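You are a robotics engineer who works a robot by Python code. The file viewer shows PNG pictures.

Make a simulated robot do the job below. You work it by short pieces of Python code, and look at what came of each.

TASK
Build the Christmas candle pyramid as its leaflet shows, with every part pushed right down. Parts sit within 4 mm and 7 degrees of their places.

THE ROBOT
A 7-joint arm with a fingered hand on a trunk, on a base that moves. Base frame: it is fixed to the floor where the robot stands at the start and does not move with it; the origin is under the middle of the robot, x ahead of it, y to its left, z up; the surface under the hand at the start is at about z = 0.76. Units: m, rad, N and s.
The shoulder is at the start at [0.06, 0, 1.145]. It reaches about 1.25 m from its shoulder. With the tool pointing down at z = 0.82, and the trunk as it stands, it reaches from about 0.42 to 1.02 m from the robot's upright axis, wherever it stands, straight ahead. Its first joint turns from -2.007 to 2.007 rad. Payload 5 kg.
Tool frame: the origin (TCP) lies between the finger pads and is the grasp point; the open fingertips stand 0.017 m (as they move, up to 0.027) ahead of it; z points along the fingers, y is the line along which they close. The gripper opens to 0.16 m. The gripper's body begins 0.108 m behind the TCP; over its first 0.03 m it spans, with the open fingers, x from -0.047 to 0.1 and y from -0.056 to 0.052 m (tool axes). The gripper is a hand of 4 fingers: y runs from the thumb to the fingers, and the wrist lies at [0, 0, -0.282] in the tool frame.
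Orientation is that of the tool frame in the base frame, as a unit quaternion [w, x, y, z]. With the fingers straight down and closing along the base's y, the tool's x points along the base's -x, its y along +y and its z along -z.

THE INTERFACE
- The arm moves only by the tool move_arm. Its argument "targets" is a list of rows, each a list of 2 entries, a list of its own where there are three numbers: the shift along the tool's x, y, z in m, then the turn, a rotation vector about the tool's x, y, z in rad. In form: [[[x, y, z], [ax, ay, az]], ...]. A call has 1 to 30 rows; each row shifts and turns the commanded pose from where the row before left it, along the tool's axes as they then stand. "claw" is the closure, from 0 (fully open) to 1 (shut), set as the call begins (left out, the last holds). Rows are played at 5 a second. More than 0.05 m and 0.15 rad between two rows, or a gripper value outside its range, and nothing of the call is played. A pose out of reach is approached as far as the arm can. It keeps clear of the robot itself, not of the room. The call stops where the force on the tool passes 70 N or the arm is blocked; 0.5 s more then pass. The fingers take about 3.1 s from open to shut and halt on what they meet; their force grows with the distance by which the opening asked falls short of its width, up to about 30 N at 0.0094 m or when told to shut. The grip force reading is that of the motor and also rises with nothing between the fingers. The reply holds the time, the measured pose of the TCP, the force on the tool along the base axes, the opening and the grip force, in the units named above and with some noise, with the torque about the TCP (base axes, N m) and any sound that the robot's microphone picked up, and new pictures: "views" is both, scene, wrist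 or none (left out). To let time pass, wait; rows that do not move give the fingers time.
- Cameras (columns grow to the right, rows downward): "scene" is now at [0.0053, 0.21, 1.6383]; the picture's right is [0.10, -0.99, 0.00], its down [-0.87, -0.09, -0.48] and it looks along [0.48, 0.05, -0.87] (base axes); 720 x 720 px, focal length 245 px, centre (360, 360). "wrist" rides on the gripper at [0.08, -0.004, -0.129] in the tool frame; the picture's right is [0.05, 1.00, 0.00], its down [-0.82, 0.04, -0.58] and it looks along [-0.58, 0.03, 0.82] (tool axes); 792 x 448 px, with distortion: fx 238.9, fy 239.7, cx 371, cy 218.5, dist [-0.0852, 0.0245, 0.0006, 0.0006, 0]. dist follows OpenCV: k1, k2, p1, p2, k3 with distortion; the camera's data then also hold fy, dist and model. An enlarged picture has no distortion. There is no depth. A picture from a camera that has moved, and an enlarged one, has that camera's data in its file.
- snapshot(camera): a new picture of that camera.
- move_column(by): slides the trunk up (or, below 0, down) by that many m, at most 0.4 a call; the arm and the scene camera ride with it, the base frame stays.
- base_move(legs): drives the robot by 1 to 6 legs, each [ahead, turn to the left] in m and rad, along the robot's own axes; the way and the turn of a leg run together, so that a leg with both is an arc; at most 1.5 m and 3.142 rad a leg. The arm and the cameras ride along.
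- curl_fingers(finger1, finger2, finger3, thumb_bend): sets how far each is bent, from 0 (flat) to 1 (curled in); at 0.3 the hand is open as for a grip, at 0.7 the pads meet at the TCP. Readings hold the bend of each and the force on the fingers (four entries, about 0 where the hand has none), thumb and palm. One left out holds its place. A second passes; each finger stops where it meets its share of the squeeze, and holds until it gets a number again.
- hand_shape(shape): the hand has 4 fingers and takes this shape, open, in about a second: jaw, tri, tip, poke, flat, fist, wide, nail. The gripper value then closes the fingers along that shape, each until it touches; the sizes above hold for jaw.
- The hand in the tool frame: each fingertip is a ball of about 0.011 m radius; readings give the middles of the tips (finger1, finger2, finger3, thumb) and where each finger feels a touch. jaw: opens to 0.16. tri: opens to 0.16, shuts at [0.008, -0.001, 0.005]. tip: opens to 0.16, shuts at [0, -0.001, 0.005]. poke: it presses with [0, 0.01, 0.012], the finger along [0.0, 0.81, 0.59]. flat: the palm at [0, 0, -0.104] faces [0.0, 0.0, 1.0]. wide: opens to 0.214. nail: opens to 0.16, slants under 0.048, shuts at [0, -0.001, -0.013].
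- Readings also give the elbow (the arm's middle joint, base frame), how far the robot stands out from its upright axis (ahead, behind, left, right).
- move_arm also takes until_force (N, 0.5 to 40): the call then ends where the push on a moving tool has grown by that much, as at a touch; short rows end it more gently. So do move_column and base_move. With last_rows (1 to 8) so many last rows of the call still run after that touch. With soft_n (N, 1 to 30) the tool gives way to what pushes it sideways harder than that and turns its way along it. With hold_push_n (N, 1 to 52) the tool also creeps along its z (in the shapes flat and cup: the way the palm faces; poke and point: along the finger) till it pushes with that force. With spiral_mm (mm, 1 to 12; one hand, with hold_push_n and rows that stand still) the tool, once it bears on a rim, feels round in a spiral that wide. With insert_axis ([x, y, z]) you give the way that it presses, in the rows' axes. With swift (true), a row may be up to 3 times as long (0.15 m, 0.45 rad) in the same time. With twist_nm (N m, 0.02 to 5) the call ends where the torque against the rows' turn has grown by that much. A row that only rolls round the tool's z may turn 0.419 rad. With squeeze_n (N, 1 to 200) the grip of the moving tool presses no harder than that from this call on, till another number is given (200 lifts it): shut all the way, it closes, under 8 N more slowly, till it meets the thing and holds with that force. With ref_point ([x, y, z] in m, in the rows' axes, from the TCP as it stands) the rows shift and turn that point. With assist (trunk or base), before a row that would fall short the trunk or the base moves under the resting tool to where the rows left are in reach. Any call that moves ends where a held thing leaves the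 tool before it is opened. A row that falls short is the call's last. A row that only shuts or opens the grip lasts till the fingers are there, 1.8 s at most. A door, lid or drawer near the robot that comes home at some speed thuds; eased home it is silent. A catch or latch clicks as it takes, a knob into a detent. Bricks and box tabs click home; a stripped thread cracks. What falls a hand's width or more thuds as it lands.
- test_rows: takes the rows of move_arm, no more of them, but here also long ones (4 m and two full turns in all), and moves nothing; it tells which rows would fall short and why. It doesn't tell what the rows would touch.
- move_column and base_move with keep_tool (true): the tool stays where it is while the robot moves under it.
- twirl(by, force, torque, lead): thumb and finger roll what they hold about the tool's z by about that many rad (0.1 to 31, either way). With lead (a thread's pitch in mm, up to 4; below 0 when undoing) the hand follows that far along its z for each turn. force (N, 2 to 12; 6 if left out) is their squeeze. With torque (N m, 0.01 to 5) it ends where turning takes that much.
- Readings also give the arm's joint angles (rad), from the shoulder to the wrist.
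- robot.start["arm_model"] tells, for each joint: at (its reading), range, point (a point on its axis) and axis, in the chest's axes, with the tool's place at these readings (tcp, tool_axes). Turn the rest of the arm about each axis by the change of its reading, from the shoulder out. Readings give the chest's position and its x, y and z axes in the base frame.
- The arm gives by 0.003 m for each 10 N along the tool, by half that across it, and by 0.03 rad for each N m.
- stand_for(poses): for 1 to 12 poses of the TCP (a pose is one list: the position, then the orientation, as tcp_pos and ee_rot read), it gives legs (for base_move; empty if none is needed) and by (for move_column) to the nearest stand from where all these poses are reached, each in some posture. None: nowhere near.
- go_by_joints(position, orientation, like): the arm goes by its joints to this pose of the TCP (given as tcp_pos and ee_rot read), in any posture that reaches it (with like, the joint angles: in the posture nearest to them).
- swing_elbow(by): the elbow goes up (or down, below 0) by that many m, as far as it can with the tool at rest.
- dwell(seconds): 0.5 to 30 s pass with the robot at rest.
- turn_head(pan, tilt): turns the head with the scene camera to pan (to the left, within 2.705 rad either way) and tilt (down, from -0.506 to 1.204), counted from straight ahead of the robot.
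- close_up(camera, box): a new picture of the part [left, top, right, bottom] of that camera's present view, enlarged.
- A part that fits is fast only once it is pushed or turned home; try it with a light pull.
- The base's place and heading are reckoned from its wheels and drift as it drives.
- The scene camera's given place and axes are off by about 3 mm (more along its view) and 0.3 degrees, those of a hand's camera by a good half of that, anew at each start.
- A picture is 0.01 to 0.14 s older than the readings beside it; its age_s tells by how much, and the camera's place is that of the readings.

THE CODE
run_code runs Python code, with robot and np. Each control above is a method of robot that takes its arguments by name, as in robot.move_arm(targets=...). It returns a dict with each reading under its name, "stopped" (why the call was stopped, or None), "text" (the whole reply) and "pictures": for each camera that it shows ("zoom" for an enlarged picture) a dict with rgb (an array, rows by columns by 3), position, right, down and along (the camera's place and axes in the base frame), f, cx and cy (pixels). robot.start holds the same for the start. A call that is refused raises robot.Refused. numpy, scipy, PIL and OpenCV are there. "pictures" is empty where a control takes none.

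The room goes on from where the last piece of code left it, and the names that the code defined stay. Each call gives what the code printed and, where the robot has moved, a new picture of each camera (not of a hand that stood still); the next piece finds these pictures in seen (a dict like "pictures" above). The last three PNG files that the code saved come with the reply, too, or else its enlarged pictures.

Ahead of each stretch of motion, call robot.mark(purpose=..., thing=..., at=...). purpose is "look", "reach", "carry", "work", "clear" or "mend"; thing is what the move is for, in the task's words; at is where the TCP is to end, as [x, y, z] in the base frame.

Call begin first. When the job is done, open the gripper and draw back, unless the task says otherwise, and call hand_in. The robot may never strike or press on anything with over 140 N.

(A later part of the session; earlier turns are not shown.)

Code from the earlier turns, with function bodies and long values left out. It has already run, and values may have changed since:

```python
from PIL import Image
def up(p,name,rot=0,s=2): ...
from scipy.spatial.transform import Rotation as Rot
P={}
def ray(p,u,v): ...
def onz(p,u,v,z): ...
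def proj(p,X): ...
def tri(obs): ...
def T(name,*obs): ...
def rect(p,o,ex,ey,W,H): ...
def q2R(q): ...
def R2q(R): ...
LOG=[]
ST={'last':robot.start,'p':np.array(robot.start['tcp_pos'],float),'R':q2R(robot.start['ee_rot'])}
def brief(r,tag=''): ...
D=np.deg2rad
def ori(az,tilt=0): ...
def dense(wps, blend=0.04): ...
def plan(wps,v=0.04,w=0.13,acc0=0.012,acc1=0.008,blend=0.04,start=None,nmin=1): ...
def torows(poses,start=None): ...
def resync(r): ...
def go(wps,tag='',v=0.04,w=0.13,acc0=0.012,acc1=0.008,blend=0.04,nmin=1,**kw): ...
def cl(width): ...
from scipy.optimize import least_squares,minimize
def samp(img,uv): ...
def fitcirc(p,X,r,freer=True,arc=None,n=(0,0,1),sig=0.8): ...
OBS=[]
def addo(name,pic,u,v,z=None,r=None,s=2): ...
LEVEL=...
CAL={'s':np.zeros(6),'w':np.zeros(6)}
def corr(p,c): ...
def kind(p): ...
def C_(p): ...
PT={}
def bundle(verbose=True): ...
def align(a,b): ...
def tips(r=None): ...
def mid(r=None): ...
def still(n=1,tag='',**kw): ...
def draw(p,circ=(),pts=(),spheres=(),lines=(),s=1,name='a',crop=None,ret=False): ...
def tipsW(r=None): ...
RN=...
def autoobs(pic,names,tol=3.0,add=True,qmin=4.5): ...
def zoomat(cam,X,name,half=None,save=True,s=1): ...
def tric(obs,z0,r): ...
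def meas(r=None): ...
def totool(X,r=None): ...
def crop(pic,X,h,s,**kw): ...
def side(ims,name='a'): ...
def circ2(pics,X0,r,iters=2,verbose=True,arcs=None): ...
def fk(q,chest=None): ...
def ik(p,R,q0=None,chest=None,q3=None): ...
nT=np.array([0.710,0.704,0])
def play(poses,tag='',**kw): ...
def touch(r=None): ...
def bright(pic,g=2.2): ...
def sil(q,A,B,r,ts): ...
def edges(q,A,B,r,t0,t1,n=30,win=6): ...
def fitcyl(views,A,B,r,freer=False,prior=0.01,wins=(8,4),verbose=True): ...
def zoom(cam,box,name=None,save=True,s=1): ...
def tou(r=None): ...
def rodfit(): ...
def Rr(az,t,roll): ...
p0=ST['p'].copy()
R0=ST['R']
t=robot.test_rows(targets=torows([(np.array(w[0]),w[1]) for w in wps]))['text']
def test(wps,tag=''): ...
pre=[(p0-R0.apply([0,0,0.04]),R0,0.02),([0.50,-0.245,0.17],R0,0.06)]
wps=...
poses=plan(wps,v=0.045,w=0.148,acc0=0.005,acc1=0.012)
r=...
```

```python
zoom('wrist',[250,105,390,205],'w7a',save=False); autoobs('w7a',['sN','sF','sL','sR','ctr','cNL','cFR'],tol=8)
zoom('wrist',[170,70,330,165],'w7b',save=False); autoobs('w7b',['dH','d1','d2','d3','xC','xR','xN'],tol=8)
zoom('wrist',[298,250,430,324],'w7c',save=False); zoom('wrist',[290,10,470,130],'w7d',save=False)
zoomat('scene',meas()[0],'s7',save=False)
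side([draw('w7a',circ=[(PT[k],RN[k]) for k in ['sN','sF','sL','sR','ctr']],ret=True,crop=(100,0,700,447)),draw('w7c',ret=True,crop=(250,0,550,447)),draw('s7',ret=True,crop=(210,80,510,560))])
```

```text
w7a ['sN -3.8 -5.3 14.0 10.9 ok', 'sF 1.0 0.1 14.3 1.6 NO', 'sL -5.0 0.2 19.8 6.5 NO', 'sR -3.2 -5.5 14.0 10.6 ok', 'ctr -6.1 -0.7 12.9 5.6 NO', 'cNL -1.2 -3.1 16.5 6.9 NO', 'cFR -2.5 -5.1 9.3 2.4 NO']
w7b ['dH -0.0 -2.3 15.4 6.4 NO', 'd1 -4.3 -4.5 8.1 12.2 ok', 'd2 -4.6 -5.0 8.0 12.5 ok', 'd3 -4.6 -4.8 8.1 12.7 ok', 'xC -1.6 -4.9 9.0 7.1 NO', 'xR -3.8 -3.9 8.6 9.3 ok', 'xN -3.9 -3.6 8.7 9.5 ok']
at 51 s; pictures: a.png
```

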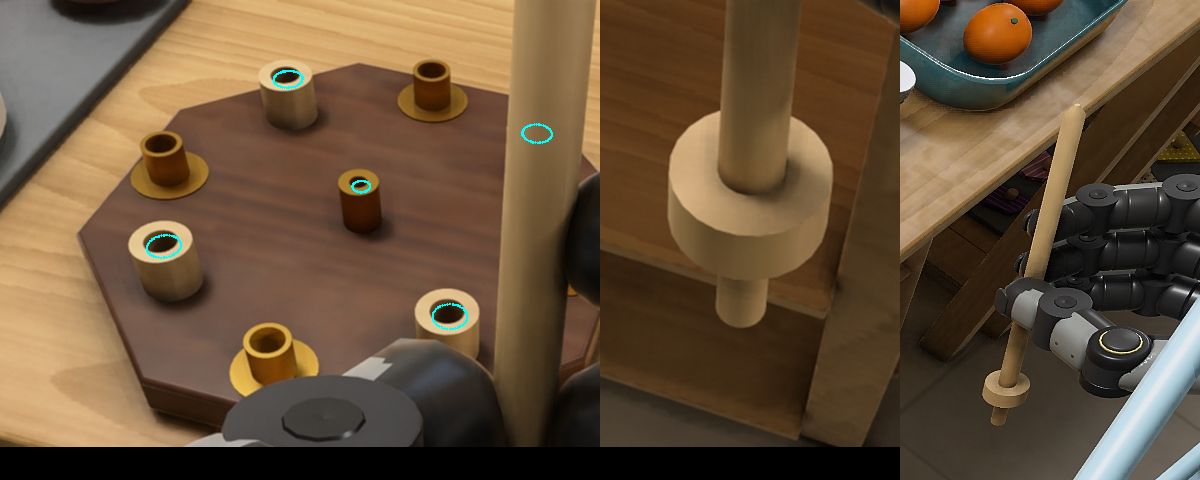

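```python
import inspect
DIST=[('sN','sF',0.18),('sL','sR',0.18),('xN','xF',0.18),('xL','xR',0.18)]
def bundle(verbose=False):
    names=sorted({o[0] for o in OBS}); pics=sorted({o[1] for o in OBS})
    key={k:(kind(P[k]),)+tuple(np.round(P[k]['position'],3)) for k in pics}; views=sorted(set(key.values()))
    X0=np.array([PT[n] if n in PT else tri([(C_(o[1]),o[2],o[3]) for o in OBS if o[0]==n])[0] for n in names])
    idx={k:[i for i,o in enumerate(OBS) if o[1]==k] for k in pics}
    ni=np.array([names.index(o[0]) for o in OBS]); uv=np.array([o[2:] for o in OBS]); nv=len(views)
    def f(x):
        cs={'s':x[:6],'w':x[6:12]}; V=x[12:12+6*nv].reshape(nv,6); X=x[12+6*nv:].reshape(-1,3); res=np.zeros((len(OBS),2))
        for k in pics:
            q=corr(P[k],cs[kind(P[k])]+V[views.index(key[k])]); res[idx[k]]=(proj(q,X[ni[idx[k]]])-uv[idx[k]])/0.4
        pr=np.r_[x[:3]/np.array([.002,.002,.004]),x[3:6]/.004,x[6:9]/np.array([.0013,.0013,.0022]),x[9:12]/.0025,(V[:,:3]/.0002).ravel(),(V[:,3:]/.0004).ravel()]
        lv=[(X[[names.index(n) for n in g],2]-X[[names.index(n) for n in g],2].mean())/.0002 for g in LEVEL]
        ds=[(np.linalg.norm(X[names.index(a)]-X[names.index(b)])-d)/.0001 for a,b,d in DIST]
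        return np.r_[res.ravel(),pr,np.concatenate(lv),ds]
    s=least_squares(f,np.r_[CAL['s'],CAL['w'],np.zeros(6*nv),X0.ravel()],x_scale=1e-3,loss='soft_l1',f_scale=2)
    CAL['s'],CAL['w']=s.x[:6],s.x[6:12]
    for n,X in zip(names,s.x[12+6*nv:].reshape(-1,3)): PT[n]=X
    sd=np.sqrt(np.diag(np.linalg.inv(s.jac.T@s.jac))); res=s.fun[:2*len(OBS)].reshape(-1,2)*0.4
    print('rms px',round(np.sqrt((res**2).mean()),2),'scene',np.round(CAL['s']*1000,1),'wrist',np.round(CAL['w']*1000,1),'sd',np.round(sd[6:12]*1000,1),'max view err',np.round(np.abs(s.x[12:12+6*nv].reshape(nv,6)).max(0)*1000,1))
    print('bad',[(o[0],o[1],np.round(e,1).tolist()) for o,e in zip(OBS,res) if np.abs(e).max()>1.3])
    if verbose:
        for n in names: print(n,PT[n],end=' | ')
OBS[:]=[o for o in OBS if not (o[0]=='cNR' and o[1] in('w_base','w2_base')) and not (o[0]=='cFL' and o[1]=='w_base') and not (o[0]=='cFR' and o[1]=='w2_base')]
autoobs('s9',['sN','sF','sL','sR','ctr','d1','d2','d3','dH','cNL','cNR','cFL','cFR'])
bundle()
autoobs('w7a',['sL','ctr','cNL','cNR','cFL']); autoobs('w7b',['dH','xC']); autoobs('w4b',['cNR'])
bundle(True)
pm,Rm=meas(); A0=pm+Rm.apply([-0.081,-0.003,0.005]);B0=pm+Rm.apply([0.115,0.001,0.005])
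A,B,_=fitcyl([('w7c',0.03,0.17),('w7d',0.68,0.9),('s7',0.65,0.95),('s7',0.03,0.15)],A0,B0,0.004965,wins=(16,8,4)); print('\n',totool(A),totool(B))
```

```text
s9 ['sN 0.2 -0.4 14.0 12.6 ok', 'sF 0.2 -0.5 14.0 12.3 ok', 'sL -0.1 -0.6 14.1 12.4 ok', 'sR 0.4 -0.4 14.0 12.5 ok', 'ctr 0.1 -0.5 8.0 9.7 ok', 'd1 -0.1 -0.5 8.2 13.1 ok', 'd2 -0.1 -0.6 8.2 13.0 ok', 'd3 -0.1 -0.6 8.3 13.3 ok', 'dH -0.1 -0.6 10.3 12.8 ok', 'cNL 0.1 -0.4 14.4 9.4 ok', 'cNR -0.4 -0.4 16.6 8.3 NO', 'cFL 1.0 -1.3 14.3 7.8 ok', 'cFR 0.4 -0.8 14.3 9.6 ok']
rms px 0.2 scene [ 0.2 -4.   2.7 -1.  -0.1 -2.6] wrist [ 0.7 -0.1 -2.1 -1.6 -2.3 -1.1] sd [0.6 0.4 1.9 1.  0.4 0.7] max view err [0.7 0.4 0.5 0.3 0.4 0.9]
bad []
w7a ['sL -0.4 -0.6 13.8 10.8 ok', 'ctr 0.1 -0.3 7.9 8.7 ok', 'cNL -0.6 -0.3 14.1 8.6 ok', 'cNR -0.3 -0.1 14.2 9.6 ok', 'cFL -0.1 -0.5 14.1 8.0 ok']
w7b ['dH -1.3 -0.2 10.0 11.9 ok', 'xC -0.7 0.2 11.4 7.9 ok']
w4b ['cNR -0.4 0.4 14.3 11.2 ok']
rms px 0.2 scene [ 0.  -3.7  2.7 -0.7  0.2 -2.6] wrist [ 0.7 -0.2 -2.1 -1.9 -2.5 -1. ] sd [0.6 0.4 1.9 0.8 0.4 0.6] max view err [0.7 0.4 0.5 0.3 0.4 0.9]
bad []
cFL [0.772  0.071  0.7981] | cFR [ 0.7708 -0.0676  0.7982] | cNL [0.6332 0.0719 0.7981] | cNR [ 0.6323 -0.0667  0.7981] | collar [0.5066 0.4514 0.8012] | crack [0.3968 0.3752 0.7864] | ctr [0.702  0.002  0.8021] | d1 [0.5465 0.1964 0.7911] | d2 [0.5276 0.128  0.791 ] | d3 [0.4777 0.1786 0.791 ] | dH [0.5172 0.1677 0.8131] | k1s [0.4781 0.4788 0.9353] | k1t [0.4781 0.4786 0.9536] | k2s [0.45   0.5072 0.9354] | k2t [0.45   0.507  0.9536] | k3s [0.422  0.5357 0.9353] | k3t [0.4217 0.5355 0.9536] | k4s [0.3937 0.5643 0.9354] | k4t [0.3938 0.5641 0.9535] | matA [0.4818 0.0415 0.7654] | rackA [0.507  0.4274 0.7889] | sF [0.792  0.0015 0.8022] | sL [0.7026 0.0921 0.8021] | sN [0.612  0.0027 0.8021] | sR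 [ 0.7014 -0.0879  0.8021] | shaft [0.5088 0.4573 0.9971] | t1 [0.4119 0.4345 0.8535] | track [0.4374 0.4292 0.7803] | xC [0.5606 0.3353 0.7992] | xF [0.6507 0.3346 0.7992] | xL [0.5614 0.4254 0.7992] | xN [0.4706 0.336  0.7991] | xR [0.56   0.2453 0.7992] | cyl n [57, 60, 59, 53] med res 0.28 dia 9.93

 [-0.081  -0.0023  0.0091] [0.115  0.0008 0.0077]
at 51 s; pictures: none, as the robot has not moved
```

```python
ax_t=np.array([0.196,0.0031,0.0]);ax_t/=np.linalg.norm(ax_t); pin_t=np.array([-0.114,-0.0028,0.0056])
Rh=ori(60,-90); Rh=align(Rh.apply(ax_t),[0,0,1])*Rh
c=PT['ctr']; tg=c+[0,0,0.010]-Rh.apply(pin_t)
robot.mark(purpose='carry',thing='shaft',at=(tg-[0,0,0.032]).tolist())
r=go([(tg+[0,0,0.055],Rh,0.035),(tg,Rh)],'hover',v=0.035,acc0=0.006,acc1=0.003); print(r['joint angles'],touch())
def look2(X,n):
    zoomat('scene',X,'s'+n,save=False); zoomat('wrist',X,'w'+n,save=False)
look2(c+[0,0,0.02],'11')
autoobs('w11',['ctr'],tol=8,add=False); autoobs('s11',['ctr','sN','sL','sF'],add=False)
X,e=circ2(['s11','w11'],meas()[0]+meas()[1].apply([-0.081,-0.0023,0.0056]),.012); print(X,e,X-c)
side([crop('s11',c+[0,0,.02],220,5,circ=[(X,.012),(c,.004)]),crop('w11',c+[0,0,.02],220,1.5,circ=[(X,.012),(c,.004)])])
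```

```text
hover t 55.2 tcp [ 0.7047 -0.0051  0.9269] err_mm [ 4.6 -1.8  0.8] rot_mrad [-5.  5. -0.] F [-0.3, 0.7, -0.1] Tq [-0.01, -0.02, 0.0] w 0.0053 gf 11.7 ff [4.5, 1.6, 5.0, 0.1, 11.3, 0.1] stop None
[0.305, 1.016, -0.178, 1.974, -1.424, -1.695, 1.733]  [[0.03, 0.0049, 0.0062], [0.0004, 0.0038, 0.0056], [-0.03, 0.0029, 0.0051], [0.0007, -0.0063, 0.0049]]
w11 ['ctr 5.4 4.5 8.2 9.5 ok']
s11 ['ctr -0.3 0.4 8.0 9.0 ok', 'sN -0.3 0.3 14.0 12.3 ok', 'sL -0.4 0.3 14.0 12.5 ok', 'sF -0.1 0.2 14.0 12.3 ok']
s11 [0.7082 0.0018 0.8458] 6.9
w11 [0.7082 0.0018 0.8458] 6.5
[0.7082 0.0018 0.8459] [np.float64(0.0), np.float64(0.0)] [ 0.0062 -0.0003  0.0438]
at 55 s; pictures: scene, wrist, a.png
```

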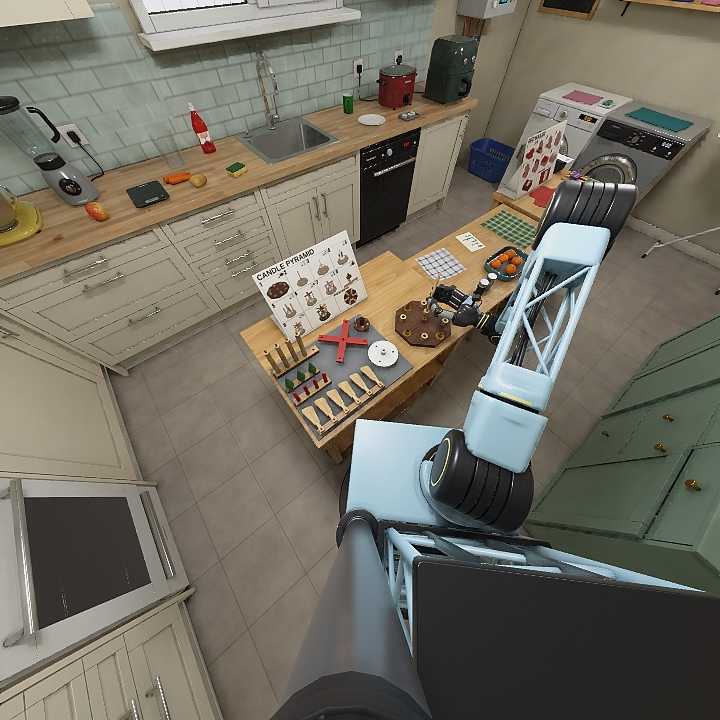

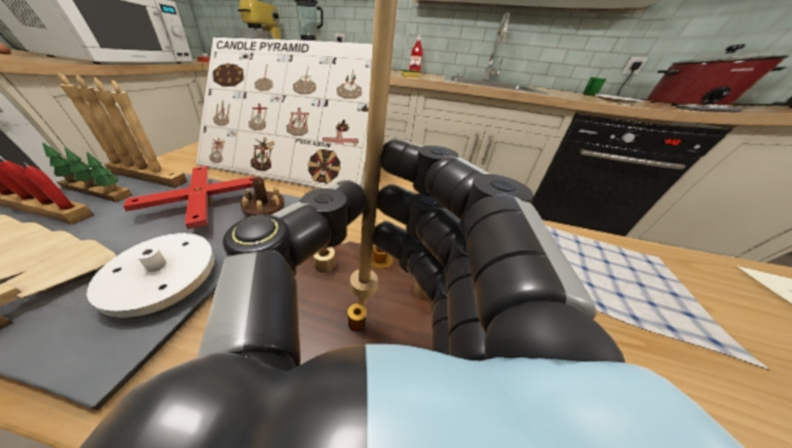

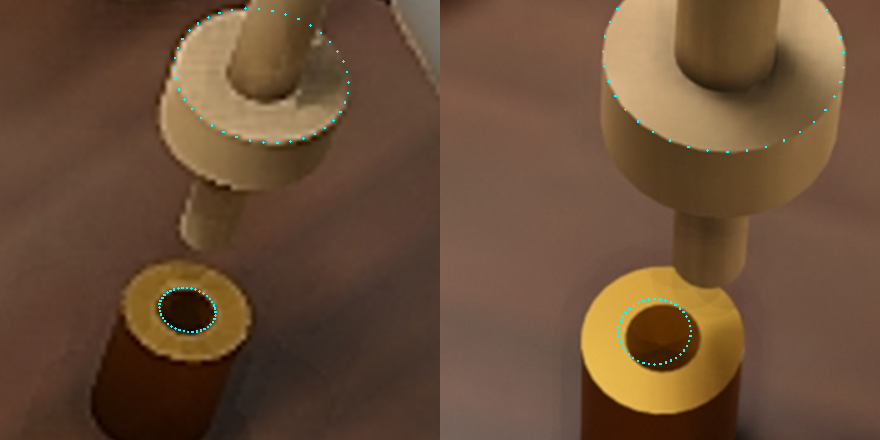

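```python
autoobs('w11',['ctr'],tol=8); autoobs('s11',['ctr','sN','sL','sF','cNL','cFL'])
zoom('wrist',[70,215,250,325],'w11b',save=False); autoobs('w11b',['dH','d1','d2','d3'],tol=8)
zoom('wrist',[110,150,290,250],'w11c',save=False); autoobs('w11c',['xL','xR','xF','xN','xC'],tol=6)
zoom('wrist',[290,215,422,289],'w11d',save=False); autoobs('w11d',['sL'],tol=8)
bundle(); c=PT['ctr']; print(c)
X,e=circ2(['s11','w11'],X,.012); print(X,e,X-c,totool(X))
def uncrop(pic,Xc,h,s,u,v,cal=None):
    u0,v0=proj(C_(pic),np.array(Xc))*s; return (int(u0-h)+u)/s,(int(v0-h)+v)/s
zoom('wrist',[290,10,470,130],'w11e',save=False); zoomat('scene',c+[0,0,.15],'s11e',save=False)
pm,Rm=meas()
A,B,_=fitcyl([('w11',0.03,0.1),('w11e',0.68,0.9),('s11e',0.65,0.95),('s11',0.03,0.15)],X,X+[0,0,0.196],0.004965,wins=(12,8,4)); ax=(B-A)/np.linalg.norm(B-A); print(A,ax,totool(A),totool(B))
for L in (0.031,0.032,0.033,0.034): print(L,X-ax*L-c)
pe=X-ax*0.032
side([crop('s11',c+[0,0,.012],200,7,circ=[(pe,.0037),(c,.004),(X-ax*.01,.012)]),crop('w11',c+[0,0,.012],200,2,circ=[(pe,.0037),(c,.004),(X-ax*.01,.012)])])
```

```text
w11 ['ctr 5.4 4.5 8.2 9.5 ok']
s11 ['ctr -0.3 0.4 8.0 9.0 ok', 'sN -0.3 0.3 14.0 12.3 ok', 'sL -0.4 0.3 14.0 12.5 ok', 'sF -0.1 0.2 14.0 12.3 ok', 'cNL -0.2 0.3 14.3 9.1 ok', 'cFL -0.2 0.5 14.3 8.1 ok']
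w11b ['dH 3.2 2.7 10.3 12.0 ok', 'd1 3.0 2.4 8.2 12.6 ok', 'd2 3.1 2.9 8.3 13.2 ok', 'd3 3.2 2.8 8.2 13.6 ok']
w11c ['xL 3.2 2.0 8.6 8.1 ok', 'xR 3.1 2.1 8.9 8.9 ok', 'xF 0.3 2.2 6.9 6.9 NO', 'xN 3.3 2.2 8.9 8.9 ok', 'xC 6.0 1.1 9.4 6.6 NO']
w11d ['sL 4.9 2.8 14.1 8.8 ok']
rms px 0.19 scene [ 0.  -4.1  3.8 -0.8  0.3 -2.2] wrist [ 0.7 -0.  -0.9 -1.8 -3.  -0.5] sd [0.4 0.3 1.  0.6 0.4 0.6] max view err [0.7 0.5 0.5 0.3 1.1 1. ]
bad []
[0.7026 0.002  0.8013]
s11 [0.7082 0.0019 0.8459] 6.9
w11 [0.7083 0.002  0.8459] 6.5
[0.7082 0.0019 0.846 ] [np.float64(0.1), np.float64(0.1)] [ 0.0055 -0.0001  0.0447] [-0.0808 -0.0016  0.0083]
cyl n [60, 60, 60, 35] med res 0.24 dia 9.93
[0.7082 0.0019 0.846 ] [0.0077 0.005  1.    ] [-0.0808 -0.0016  0.0083] [0.1151 0.002  0.0086]
0.031 [ 0.0053 -0.0002  0.0137]
0.032 [ 0.0053 -0.0002  0.0127]
0.033 [ 0.0053 -0.0002  0.0117]
0.034 [ 0.0053 -0.0002  0.0107]
at 55 s; pictures: a.png
```

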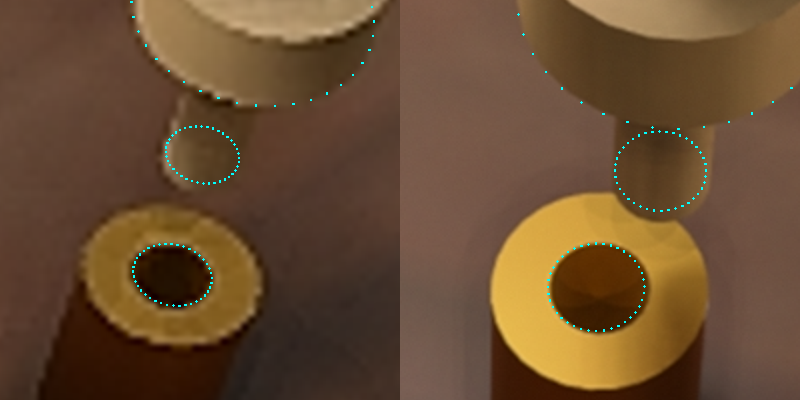

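```python
pin_t=totool(X-ax*0.0335); col_t=totool(X); ax_t=meas()[1].inv().apply(ax)
p0=ST['p']+[-0.0053,0.0002,0]
r=play([(p0+[0.002,0,-0.001],ST['R']),(p0+[0,0,-0.003],ST['R']),(p0+[0,0,-0.0055],ST['R']),(p0+[0,0,-0.0075],ST['R']),(p0+[0,0,-0.0085],ST['R']),(p0+[0,0,-0.0085],ST['R'])],'near')
def pincheck(n):
    look2(c+[0,0,0.02],n); pm,Rm=meas()
    X,e=circ2(['s'+n,'w'+n],pm+Rm.apply(col_t),.012,verbose=False); pe=X-Rm.apply(ax_t)*0.0335
    print('pin-hole mm (vision)',np.round((pe-c)*1000,1),e,'(by tcp)',np.round((pm+Rm.apply(pin_t)-c)*1000,1))
    side([crop('s'+n,c+[0,0,.008],200,7,circ=[(pe,.0038),(c,.004)]),crop('w'+n,c+[0,0,.008],200,2,circ=[(pe,.0038),(c,.004)])]); return pe
pe=pincheck('12')
```

```text
near t 56.5 tcp [ 0.697  -0.0048  0.9179] err_mm [ 2.2 -1.7  0.3] rot_mrad [3. 5. 2.] F [0.2, 0.3, 0.0] Tq [0.02, -0.03, 0.01] w 0.0053 gf 11.8 ff [4.6, 1.7, 4.9, 0.0, 11.2, 0.0] stop None
pin-hole mm (vision) [-0.8  0.4  1.4] [np.float64(0.2), np.float64(0.2)] (by tcp) [-2.4  1.   2.3]
at 57 s; pictures: scene, wrist, a.png
```

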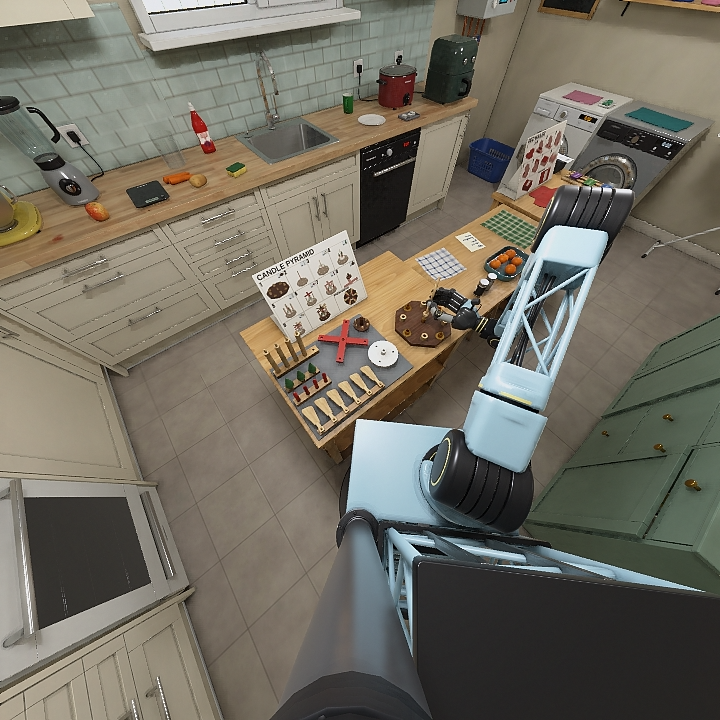

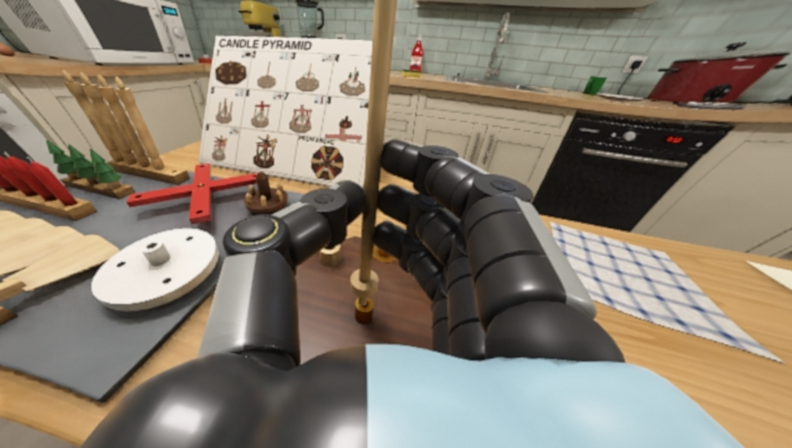

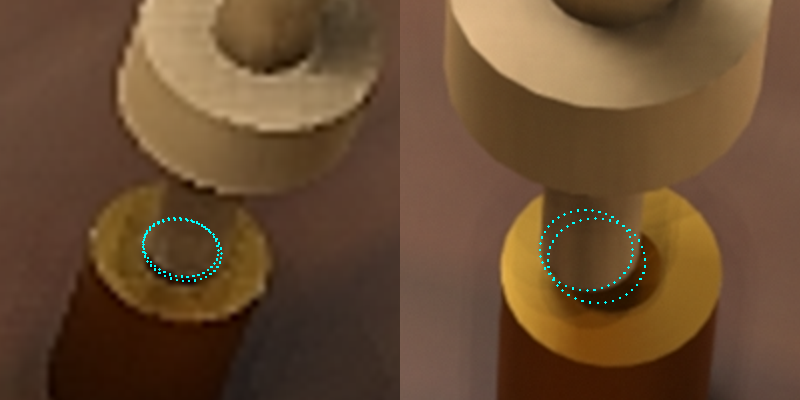

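```python
print(P['w12']['position'],P['w12']['age_s'],meas()[0]+meas()[1].apply([0.08,-0.004,-0.129]))
r=robot.dwell(seconds=0.5); brief(r,'dwell')
pe=pincheck('13'); print(P['w13']['position'])
```

```text
[ 0.629  -0.1151  0.9992] 0.073 [ 0.6285 -0.1143  0.9978]
dwell t 57.0 tcp [ 0.697  -0.0048  0.918 ] err_mm [ 2.2 -1.7  0.4] rot_mrad [ 3.  5. -2.] F [-0.5, -0.8, -0.2] Tq [-0.02, -0.02, 0.04] w 0.0053 gf 11.7 ff [4.6, 1.8, 5.0, 0.1, 11.2, 0.1] stop None
pin-hole mm (vision) [-0.8  0.3  1.7] [np.float64(0.2), np.float64(0.2)] (by tcp) [-2.4  1.   2.4]
[ 0.6291 -0.115   0.9993]
at 57 s; pictures: scene, wrist, a.png
```

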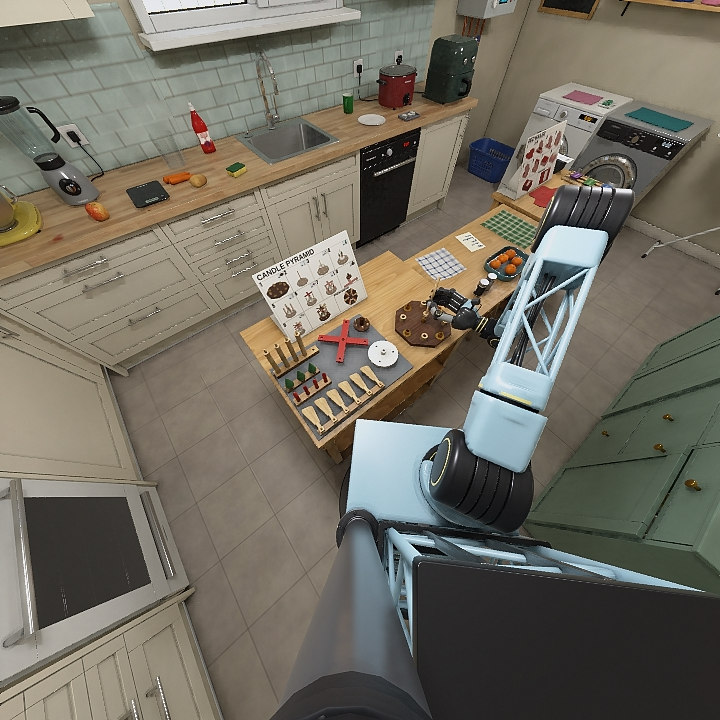

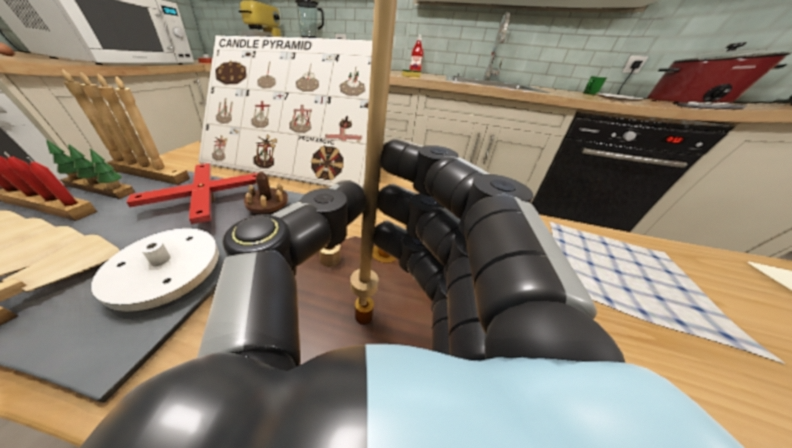

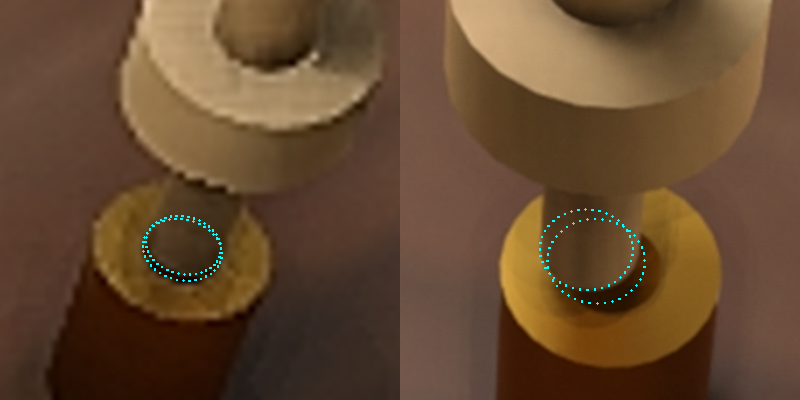

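```python
L0=[('start',robot.start)]+LOG
for pic in ['w_base','w2_rack','w3','w4','w5','f1','f2','f3','f4a','f5c','w7a','w11','w12','w13']:
    p=P[pic]; best=min(L0,key=lambda l:np.linalg.norm(np.array(l[1]['tcp_pos'])+q2R(l[1]['ee_rot']).apply([0.08,-0.004,-0.129])-p['position']))
    l=best[1];Rm=q2R(l['ee_rot']); M=Rot.from_matrix(np.array([p['right'],p['down'],p['along']]).T)
    rel=Rm.inv()*M
    if pic=='w_base': rel0=rel
    print(pic,best[0],np.round(1000*Rm.inv().apply(p['position']-np.array(l['tcp_pos'])),1),np.round(1000*(rel*rel0.inv()).as_rotvec(),1))
zoom('wrist',[70,215,250,325],'w13b',save=False); autoobs('w13b',['dH','d1','d2','d3'],tol=8,add=False)
zoom('wrist',[110,150,290,250],'w13c',save=False); autoobs('w13c',['xL','xR','xF','xN','xC'],tol=6,add=False)
autoobs('w11b',['dH','d1','d2','d3'],tol=8,add=False)
Image.new('RGB',(8,8)).save('a.png')
```

```text
w_base start [  79.4   -4.1 -129. ] [0. 0. 0.]
w2_rack hover shaft [  78.4   -3.6 -127.2] [ 0.7 -1.   0. ]
w3 down [  79.8   -3.  -127.7] [ 0.2 -1.1  3.2]
w4 carry [  79.    -3.4 -127.9] [0.9 1.  0.6]
w5 align [  77.9   -4.  -127.9] [1.4 0.7 3.7]
f1 down [  79.8   -3.6 -126. ] [-1.1 -1.5  1.8]
f2 column [  79.3   -4.  -129.2] [ 2.7 -1.2  3.3]
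f3 hover [  79.8   -4.6 -127. ] [ 1.8 -3.4 -1.6]
f4a col [  80.    -4.3 -127.8] [1.6 1.6 1.7]
f5c close [  78.7   -4.1 -128.5] [ 0.1 -0.6  0.3]
w7a col [  79.1   -5.  -127.6] [3.1 0.9 2.4]
w11 hover [  79.7   -4.3 -127.6] [ 1.7 -0.1  1.2]
w12 near [  81.4   -3.1 -129.5] [-1.3 -0.5  2.5]
w13 near [  81.5   -3.1 -129.3] [-1.3 -0.8  2.5]
w13b ['dH -3.5 -0.2 10.4 12.1 ok', 'd1 -1.9 -0.3 8.3 12.7 ok', 'd2 -3.2 1.2 8.4 13.5 ok', 'd3 -4.8 0.4 8.3 13.7 ok']
w13c ['xL -1.1 -1.8 8.8 7.5 ok', 'xR -1.4 -1.1 9.0 8.3 ok', 'xF -2.0 -1.1 6.9 6.6 NO', 'xN -3.2 -1.6 9.1 8.4 ok', 'xC -0.7 -1.4 11.4 6.9 ok']
w11b ['dH 1.5 0.4 10.3 12.0 ok', 'd1 1.2 0.5 8.2 12.6 ok', 'd2 1.4 0.4 8.3 13.2 ok', 'd3 1.4 0.5 8.3 13.6 ok']
at 57 s; pictures: a.png
```

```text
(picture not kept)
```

```python
autoobs('w13b',['dH','d1','d2','d3'],tol=8); autoobs('w13c',['xL','xR','xN','xC'],tol=6)
q=C_('w13'); C,rr,ql=fitcirc(q,c+[0.001,-0.0007,0],0.009,arc=(130,350),sig=1.5); print(C-c,rr,ql); OBS.append(('ctr','w13',*proj(q,C)))
VIEW={}
def bundle(verbose=False,sv=(0.0008,0.0013)):
    names=sorted({o[0] for o in OBS}); pics=sorted({o[1] for o in OBS})
    key={};views=[]
    for k in pics:
        for v in views:
            if np.linalg.norm(P[v]['position']-P[k]['position'])<0.0005: key[k]=views.index(v);break
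        else: views.append(k);key[k]=len(views)-1
    X0=np.array([PT[n] if n in PT else tri([(C_(o[1]),o[2],o[3]) for o in OBS if o[0]==n])[0] for n in names])
    idx={k:[i for i,o in enumerate(OBS) if o[1]==k] for k in pics}
    ni=np.array([names.index(o[0]) for o in OBS]); uv=np.array([o[2:] for o in OBS]); nv=len(views)
    SV=np.array([[sv[0]]*3+[sv[1]]*3 if kind(P[v])=='w' else [.0003]*3+[.0003]*3 for v in views])
    def f(x):
        cs={'s':x[:6],'w':x[6:12]}; V=x[12:12+6*nv].reshape(nv,6); X=x[12+6*nv:].reshape(-1,3); res=np.zeros((len(OBS),2))
        for k in pics:
            q=corr(P[k],cs[kind(P[k])]+V[key[k]]); res[idx[k]]=(proj(q,X[ni[idx[k]]])-uv[idx[k]])/0.25
        pr=np.r_[x[:3]/np.array([.002,.002,.004]),x[3:6]/.004,x[6:9]/np.array([.0013,.0013,.0022]),x[9:12]/.0025,(V/SV).ravel()]
        lv=[(X[[names.index(n) for n in g],2]-X[[names.index(n) for n in g],2].mean())/.0001 for g in LEVEL]
        ds=[(np.linalg.norm(X[names.index(a)]-X[names.index(b)])-d)/.0001 for a,b,d in DIST]
        return np.r_[res.ravel(),pr,np.concatenate(lv),ds]
    s=least_squares(f,np.r_[CAL['s'],CAL['w'],np.zeros(6*nv),X0.ravel()],x_scale=1e-3,loss='soft_l1',f_scale=2)
    CAL['s'],CAL['w']=s.x[:6],s.x[6:12]
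    for n,X in zip(names,s.x[12+6*nv:].reshape(-1,3)): PT[n]=X
    V=s.x[12:12+6*nv].reshape(nv,6)
    for v,e in zip(views,V): VIEW[v]=e
    res=s.fun[:2*len(OBS)].reshape(-1,2)*0.25
    print('rms px',round(np.sqrt((res**2).mean()),2),'scene',np.round(CAL['s']*1000,1),'wrist',np.round(CAL['w']*1000,1))
    return views
views=bundle()
for v in views:
    if kind(P[v])=='s': print(v,np.round(VIEW[v]*1000,1)); continue
    p=P[v]; l=min(L0,key=lambda l:np.linalg.norm(np.array(l[1]['tcp_pos'])+q2R(l[1]['ee_rot']).apply([0.08,-0.004,-0.129])-p['position']))[1];Rm=q2R(l['ee_rot'])
    q=corr(p,CAL['w']+VIEW[v]); M=Rot.from_matrix(np.array([q['right'],q['down'],q['along']]).T)
    print(v,'fit-given(tool axes)',np.round(1000*Rm.inv().apply(q['position']-C_(p)['position']),1),np.round(VIEW[v][3:]*1000,1),'fit in tool',np.round(1000*Rm.inv().apply(q['position']-np.array(l['tcp_pos'])),1),np.round(1000*((Rm.inv()*M)*rel0.inv()).as_rotvec(),1))
print(PT['ctr'])
```

```text
w13b ['dH -3.5 -0.2 10.4 12.1 ok', 'd1 -1.9 -0.3 8.3 12.7 ok', 'd2 -3.2 1.2 8.4 13.5 ok', 'd3 -4.8 0.4 8.3 13.7 ok']
w13c ['xL -1.1 -1.8 8.8 7.5 ok', 'xR -1.4 -1.1 9.0 8.3 ok', 'xN -3.2 -1.6 9.1 8.4 ok', 'xC -0.7 -1.4 11.4 6.9 ok']
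[ 0.0007 -0.0011  0.    ] 0.009046789840871854 6.138857447893231
rms px 0.16 scene [ 0.5 -4.5  3.5 -1.3  0.5 -1.8] wrist [ 0.2  0.3 -1.2 -1.3 -3.3 -0.2]
s11 [-0.  -0.1 -0.1  0.1  0.1 -0. ]
s9 [ 0.   0.1  0.1 -0.1 -0.1 -0. ]
w11 fit-given(tool axes) [ 0.4  0.4 -0.3] [ 0.1 -0.7  0.8] fit in tool [  80.6   -3.8 -129. ] [ 4.5 -1.5  4. ]
w13 fit-given(tool axes) [-1.1 -0.8  1.3] [ 0.   0.3 -0.1] fit in tool [  80.9   -3.7 -129.1] [ 1.2 -2.2  4. ]
w2_base fit-given(tool axes) [ 0.3  0.5 -0.2] [-0.3 -0.5  0.3] fit in tool [  79.2   -2.9 -128.5] [ 3.6 -2.7  2.3]
w3 fit-given(tool axes) [-0.2 -0.7 -1. ] [ 0.8  1.  -1.1] fit in tool [  80.1   -3.5 -129.8] [ 2.8 -1.7  3.4]
w4 fit-given(tool axes) [ 0.8  0.  -0.4] [-0.6 -0.9  0.1] fit in tool [  80.3   -3.2 -129.5] [ 4.2 -1.1  3. ]
w7a fit-given(tool axes) [-0.6  0.7 -0. ] [0.3 0.9 0.8] fit in tool [  79.1   -4.1 -128.7] [ 4.6 -0.1  4.2]
w_base fit-given(tool axes) [ 0.2 -0.1  0.6] [-0.7 -1.  -1. ] fit in tool [  80.1   -4.  -129.5] [ 4.  -2.2  1.5]
[0.7021 0.0013 0.8018]
at 57 s; pictures: none, as the robot has not moved
```

```python
def pinW(): pm,Rm=meas(); return pm+Rm.apply(pin_t)
goal=pinW()+[0.0015,-0.0007,0]
p0=ST['p']+[0.0015,-0.0007,-0.0008]
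r=play([(p0,ST['R'])]*2,'fine'); print(np.round(1000*(pinW()-goal),1))
look2(c+[0,0,0.02],'14')
side([crop('s14',c+[0,0,.004],160,8),crop('w14',c+[0,0,.004],160,2.5)])
```

```text
fine t 57.5 tcp [ 0.6991 -0.0046  0.9171] err_mm [ 2.8 -0.8  0.3] rot_mrad [ 4.  3. -2.] F [0.2, -0.1, 0.4] Tq [0.0, -0.01, 0.0] w 0.0057 gf 11.8 ff [4.5, 2.4, 4.8, 0.0, 11.6, 0.0] stop None
[ 0.7  1.  -0.9]
at 58 s; pictures: scene, wrist, a.png
```

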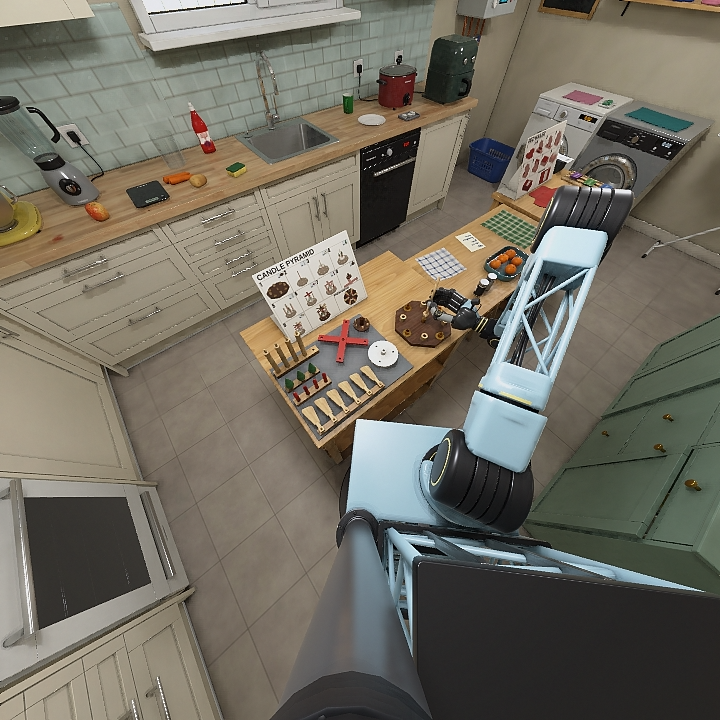

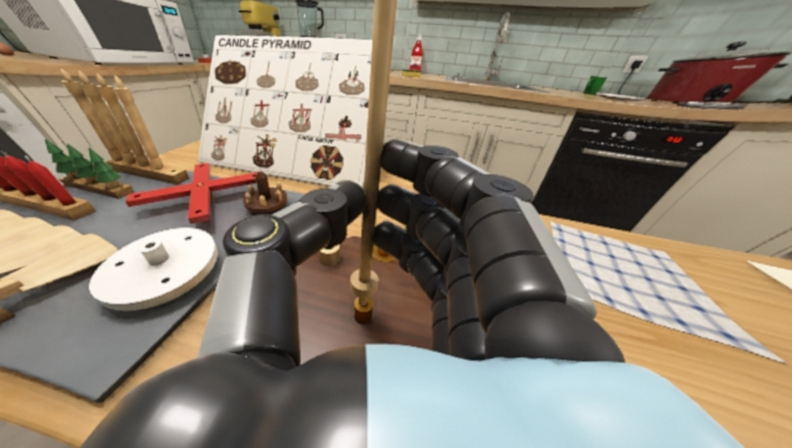

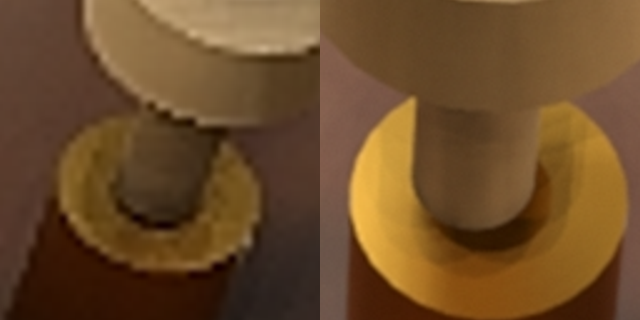

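```python
p0=ST['p']+[0.0002,-0.0008,0]
r=play([(p0,ST['R'])]+[(p0+[0,0,-z],ST['R']) for z in np.arange(0.0007,0.0064,0.0008)],'feel',until_force=2); print(np.round(1000*(pinW()-goal),1),touch())
look2(c+[0,0,0.02],'15')
side([crop('s15',c+[0,0,.004],160,8),crop('w15',c+[0,0,.004],160,2.5)])
```

```text
feel t 59.6 tcp [ 0.6988 -0.0064  0.9125] err_mm [ 2.3 -1.8  2. ] rot_mrad [ 3.  5. -2.] F [0.1, -0.1, -0.2] Tq [0.03, 0.01, -0.03] w 0.0057 gf 12.0 ff [4.5, 2.3, 4.9, 0.1, 11.7, 0.0] stop None
[ 0.3 -0.9 -5.5]  [[0.0306, 0.004, 0.0064], [-0.0006, 0.0036, 0.006], [-0.0298, 0.0024, 0.0065], [0.0004, -0.0057, 0.0048]]
at 60 s; pictures: scene, wrist, a.png
```

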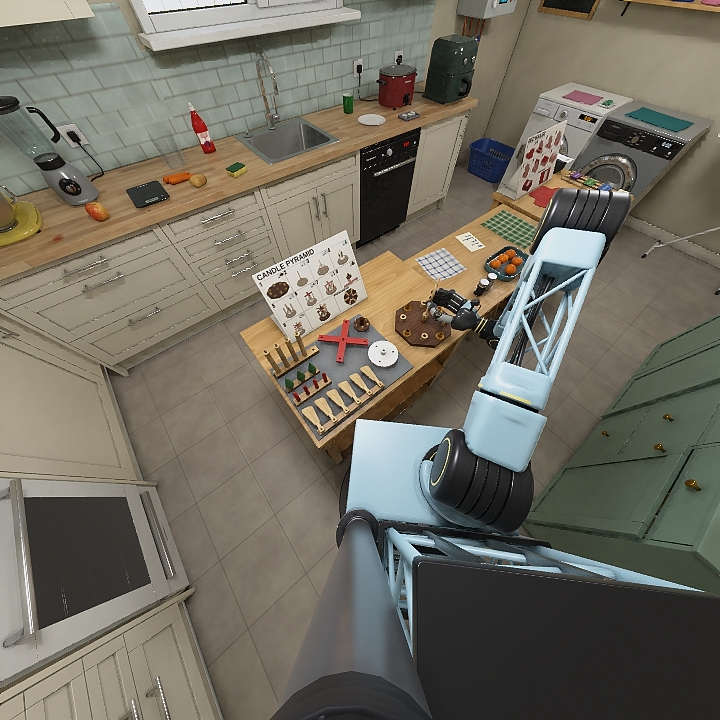

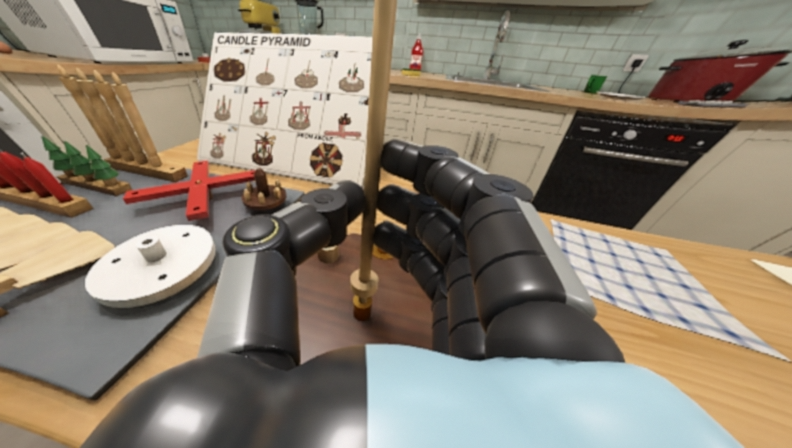

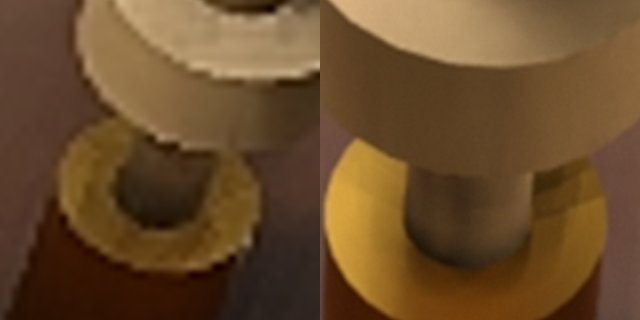

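```python
p0=ST['p'].copy()
zs=list(np.arange(0.002,0.0141,0.002))+list(np.arange(0.015,0.0226,0.001))
r=play([(p0+[0,0,-z],ST['R']) for z in zs],'in',until_force=4); print(np.round(1000*(pinW()-goal),1),touch()); print([l for l in r['text'].split('\n') if 'sound' in l or 'click' in l])
look2(c+[0,0,0.02],'16')
side([crop('s16',c+[0,0,.004],160,6),crop('w16',c+[0,0,.004],160,1.5)])
```

```text
in t 62.8 tcp [ 0.6997 -0.0058  0.8934] err_mm [ 3.2 -1.2  0. ] rot_mrad [ 5.  5. -3.] F [0.0, 0.7, 1.0] Tq [-0.03, 0.03, 0.01] w 0.0057 gf 11.7 ff [4.9, 2.1, 4.7, 0.1, 12.1, 0.0] stop stopped in row 13: the force on the tool changed by as much as was asked; the commanded pose now lies on the row's line, as far along as the tool got
[  1.1  -0.2 -24.6]  [[0.0297, 0.0038, 0.0063], [-0.0002, 0.0028, 0.0066], [-0.0297, 0.003, 0.0057], [0.0, -0.0068, 0.0043]]
[]
at 63 s; pictures: scene, wrist, a.png
```

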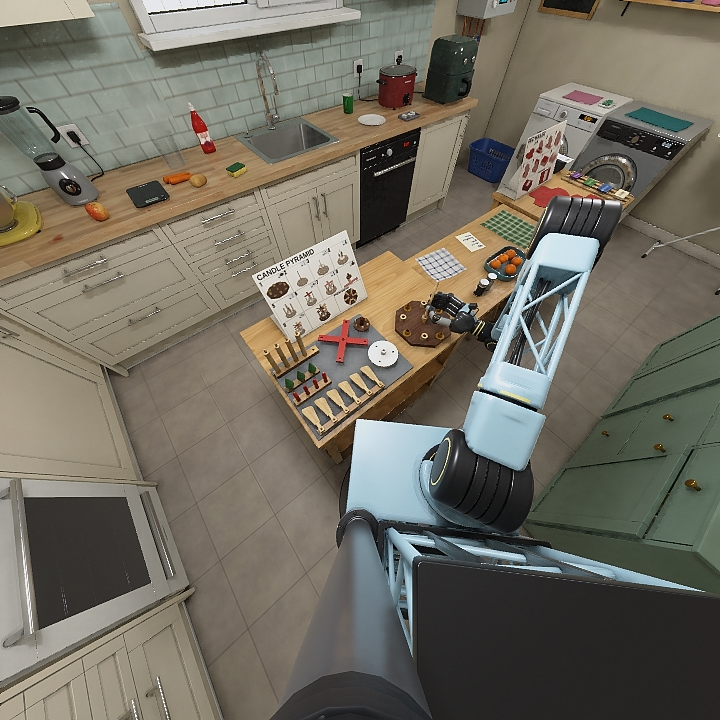

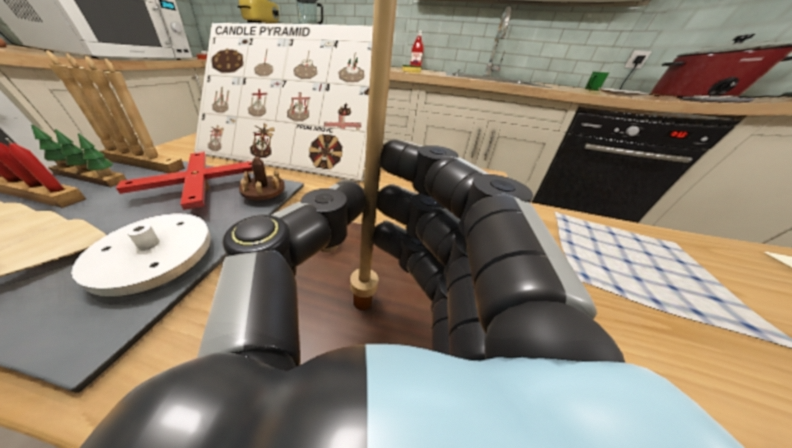

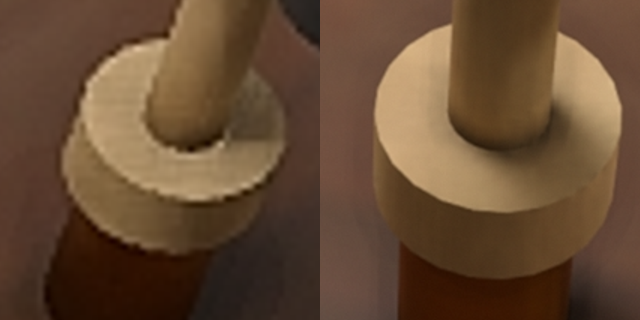

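```python
robot.mark(purpose='work',thing='shaft',at=ST['p'].tolist())
def extra(r): return [l for l in r['text'].split('\n') if not any(l.startswith(k) for k in ('time','tcp_pos','ee_rot','force','wrist_t','width','grasp_f','shape','bend','finger','touch','joint','elbow','trunk','robot x','stands','chest','head','stopped'))]
def down_t(): return ST['R'].inv().apply([0,0,-1]).tolist()
def colz(n):
    look2(c+[0,0,0.02],n); X,e=circ2(['s'+n,'w'+n],c+[0,0,0.0105],.012,verbose=False); q=C_('s'+n); o,d=ray(q,*proj(q,X))
    t=np.linalg.lstsq(np.c_[d,[0,0,-1]],c-o,rcond=None)[0]; return round(t[1]*1000,2)
c=PT['ctr']; print('collar top over bearing',colz('17'))
r=still(6,'press',hold_push_n=8,insert_axis=down_t()); print(extra(r),touch()); print('collar top over bearing',colz('17'))
Image.new('RGB',(8,8)).save('a.png')
```

```text
collar top over bearing 12.33
press t 64.1 tcp [ 0.6996 -0.006   0.893 ] err_mm [ 3.1 -1.4 -0.4] rot_mrad [ 4.  3. -2.] F [0.4, 0.1, 8.1] Tq [0.02, 0.04, -0.01] w 0.005 gf 11.9 ff [4.8, 2.3, 4.4, 0.1, 11.8, 0.1] stop None
['mean force: [-0.11, -0.17, 5.96]']  [[0.0296, 0.0047, 0.0064], [-0.0005, 0.0043, 0.0063], [-0.0297, 0.0027, 0.0059], [-0.0008, -0.0057, 0.0047]]
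collar top over bearing 12.33
at 64 s; pictures: scene, wrist, a.png
```

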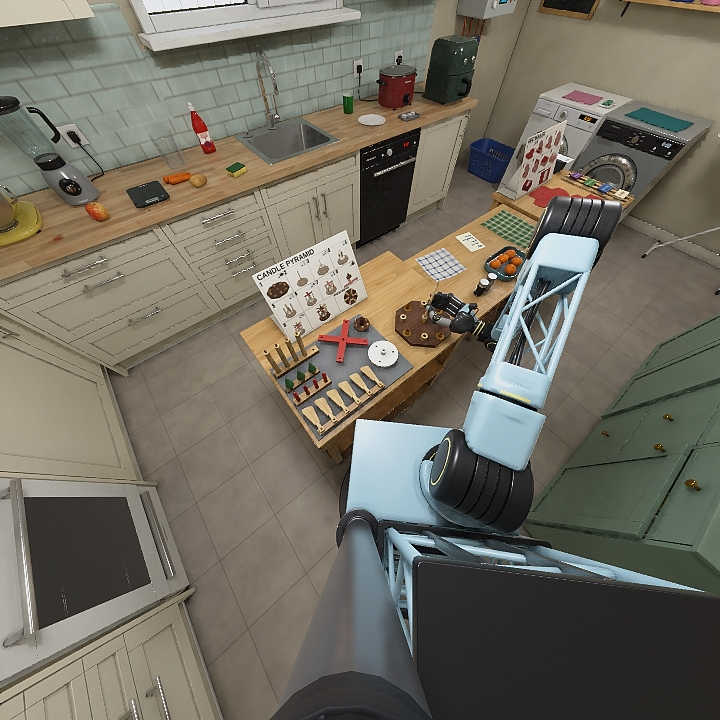

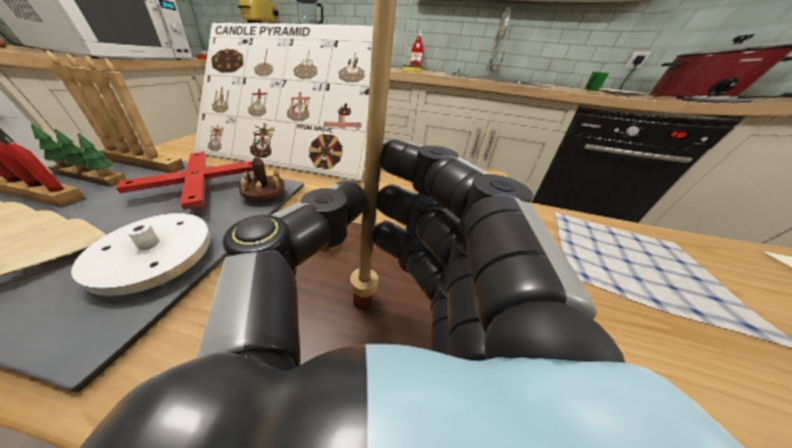

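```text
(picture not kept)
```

```python
def setz_meas(): 
    ST['p']=ST['p'].copy(); ST['p'][2]=ST['last']['tcp_pos'][2]-ST['last']['force'][2]*0.0002
setz_meas(); p0=ST['p'].copy()
r=play([(p0+[0,0,z],ST['R']) for z in (0.001,0.002,0.003,0.004,0.004,0.004)],'pull'); print(extra(r)); print('collar top over bearing',colz('18'))
side([crop('s18',c+[0,0,.004],160,6,circ=[(c,.009)]),crop('w18',c+[0,0,.004],160,1.5,circ=[(c,.009)])])
```

```text
pull t 65.4 tcp [ 0.6984 -0.0069  0.896 ] err_mm [ 1.9 -2.3  0.6] rot_mrad [ 1.  5. -0.] F [-0.2, -0.1, -0.8] Tq [-0.04, 0.05, 0.01] w 0.0049 gf 11.8 ff [4.4, 2.3, 4.7, 0.0, 11.4, 0.0] stop None
['mean force: [-0.46, -0.09, -0.16]']
collar top over bearing 12.62
at 65 s; pictures: scene, wrist, a.png
```

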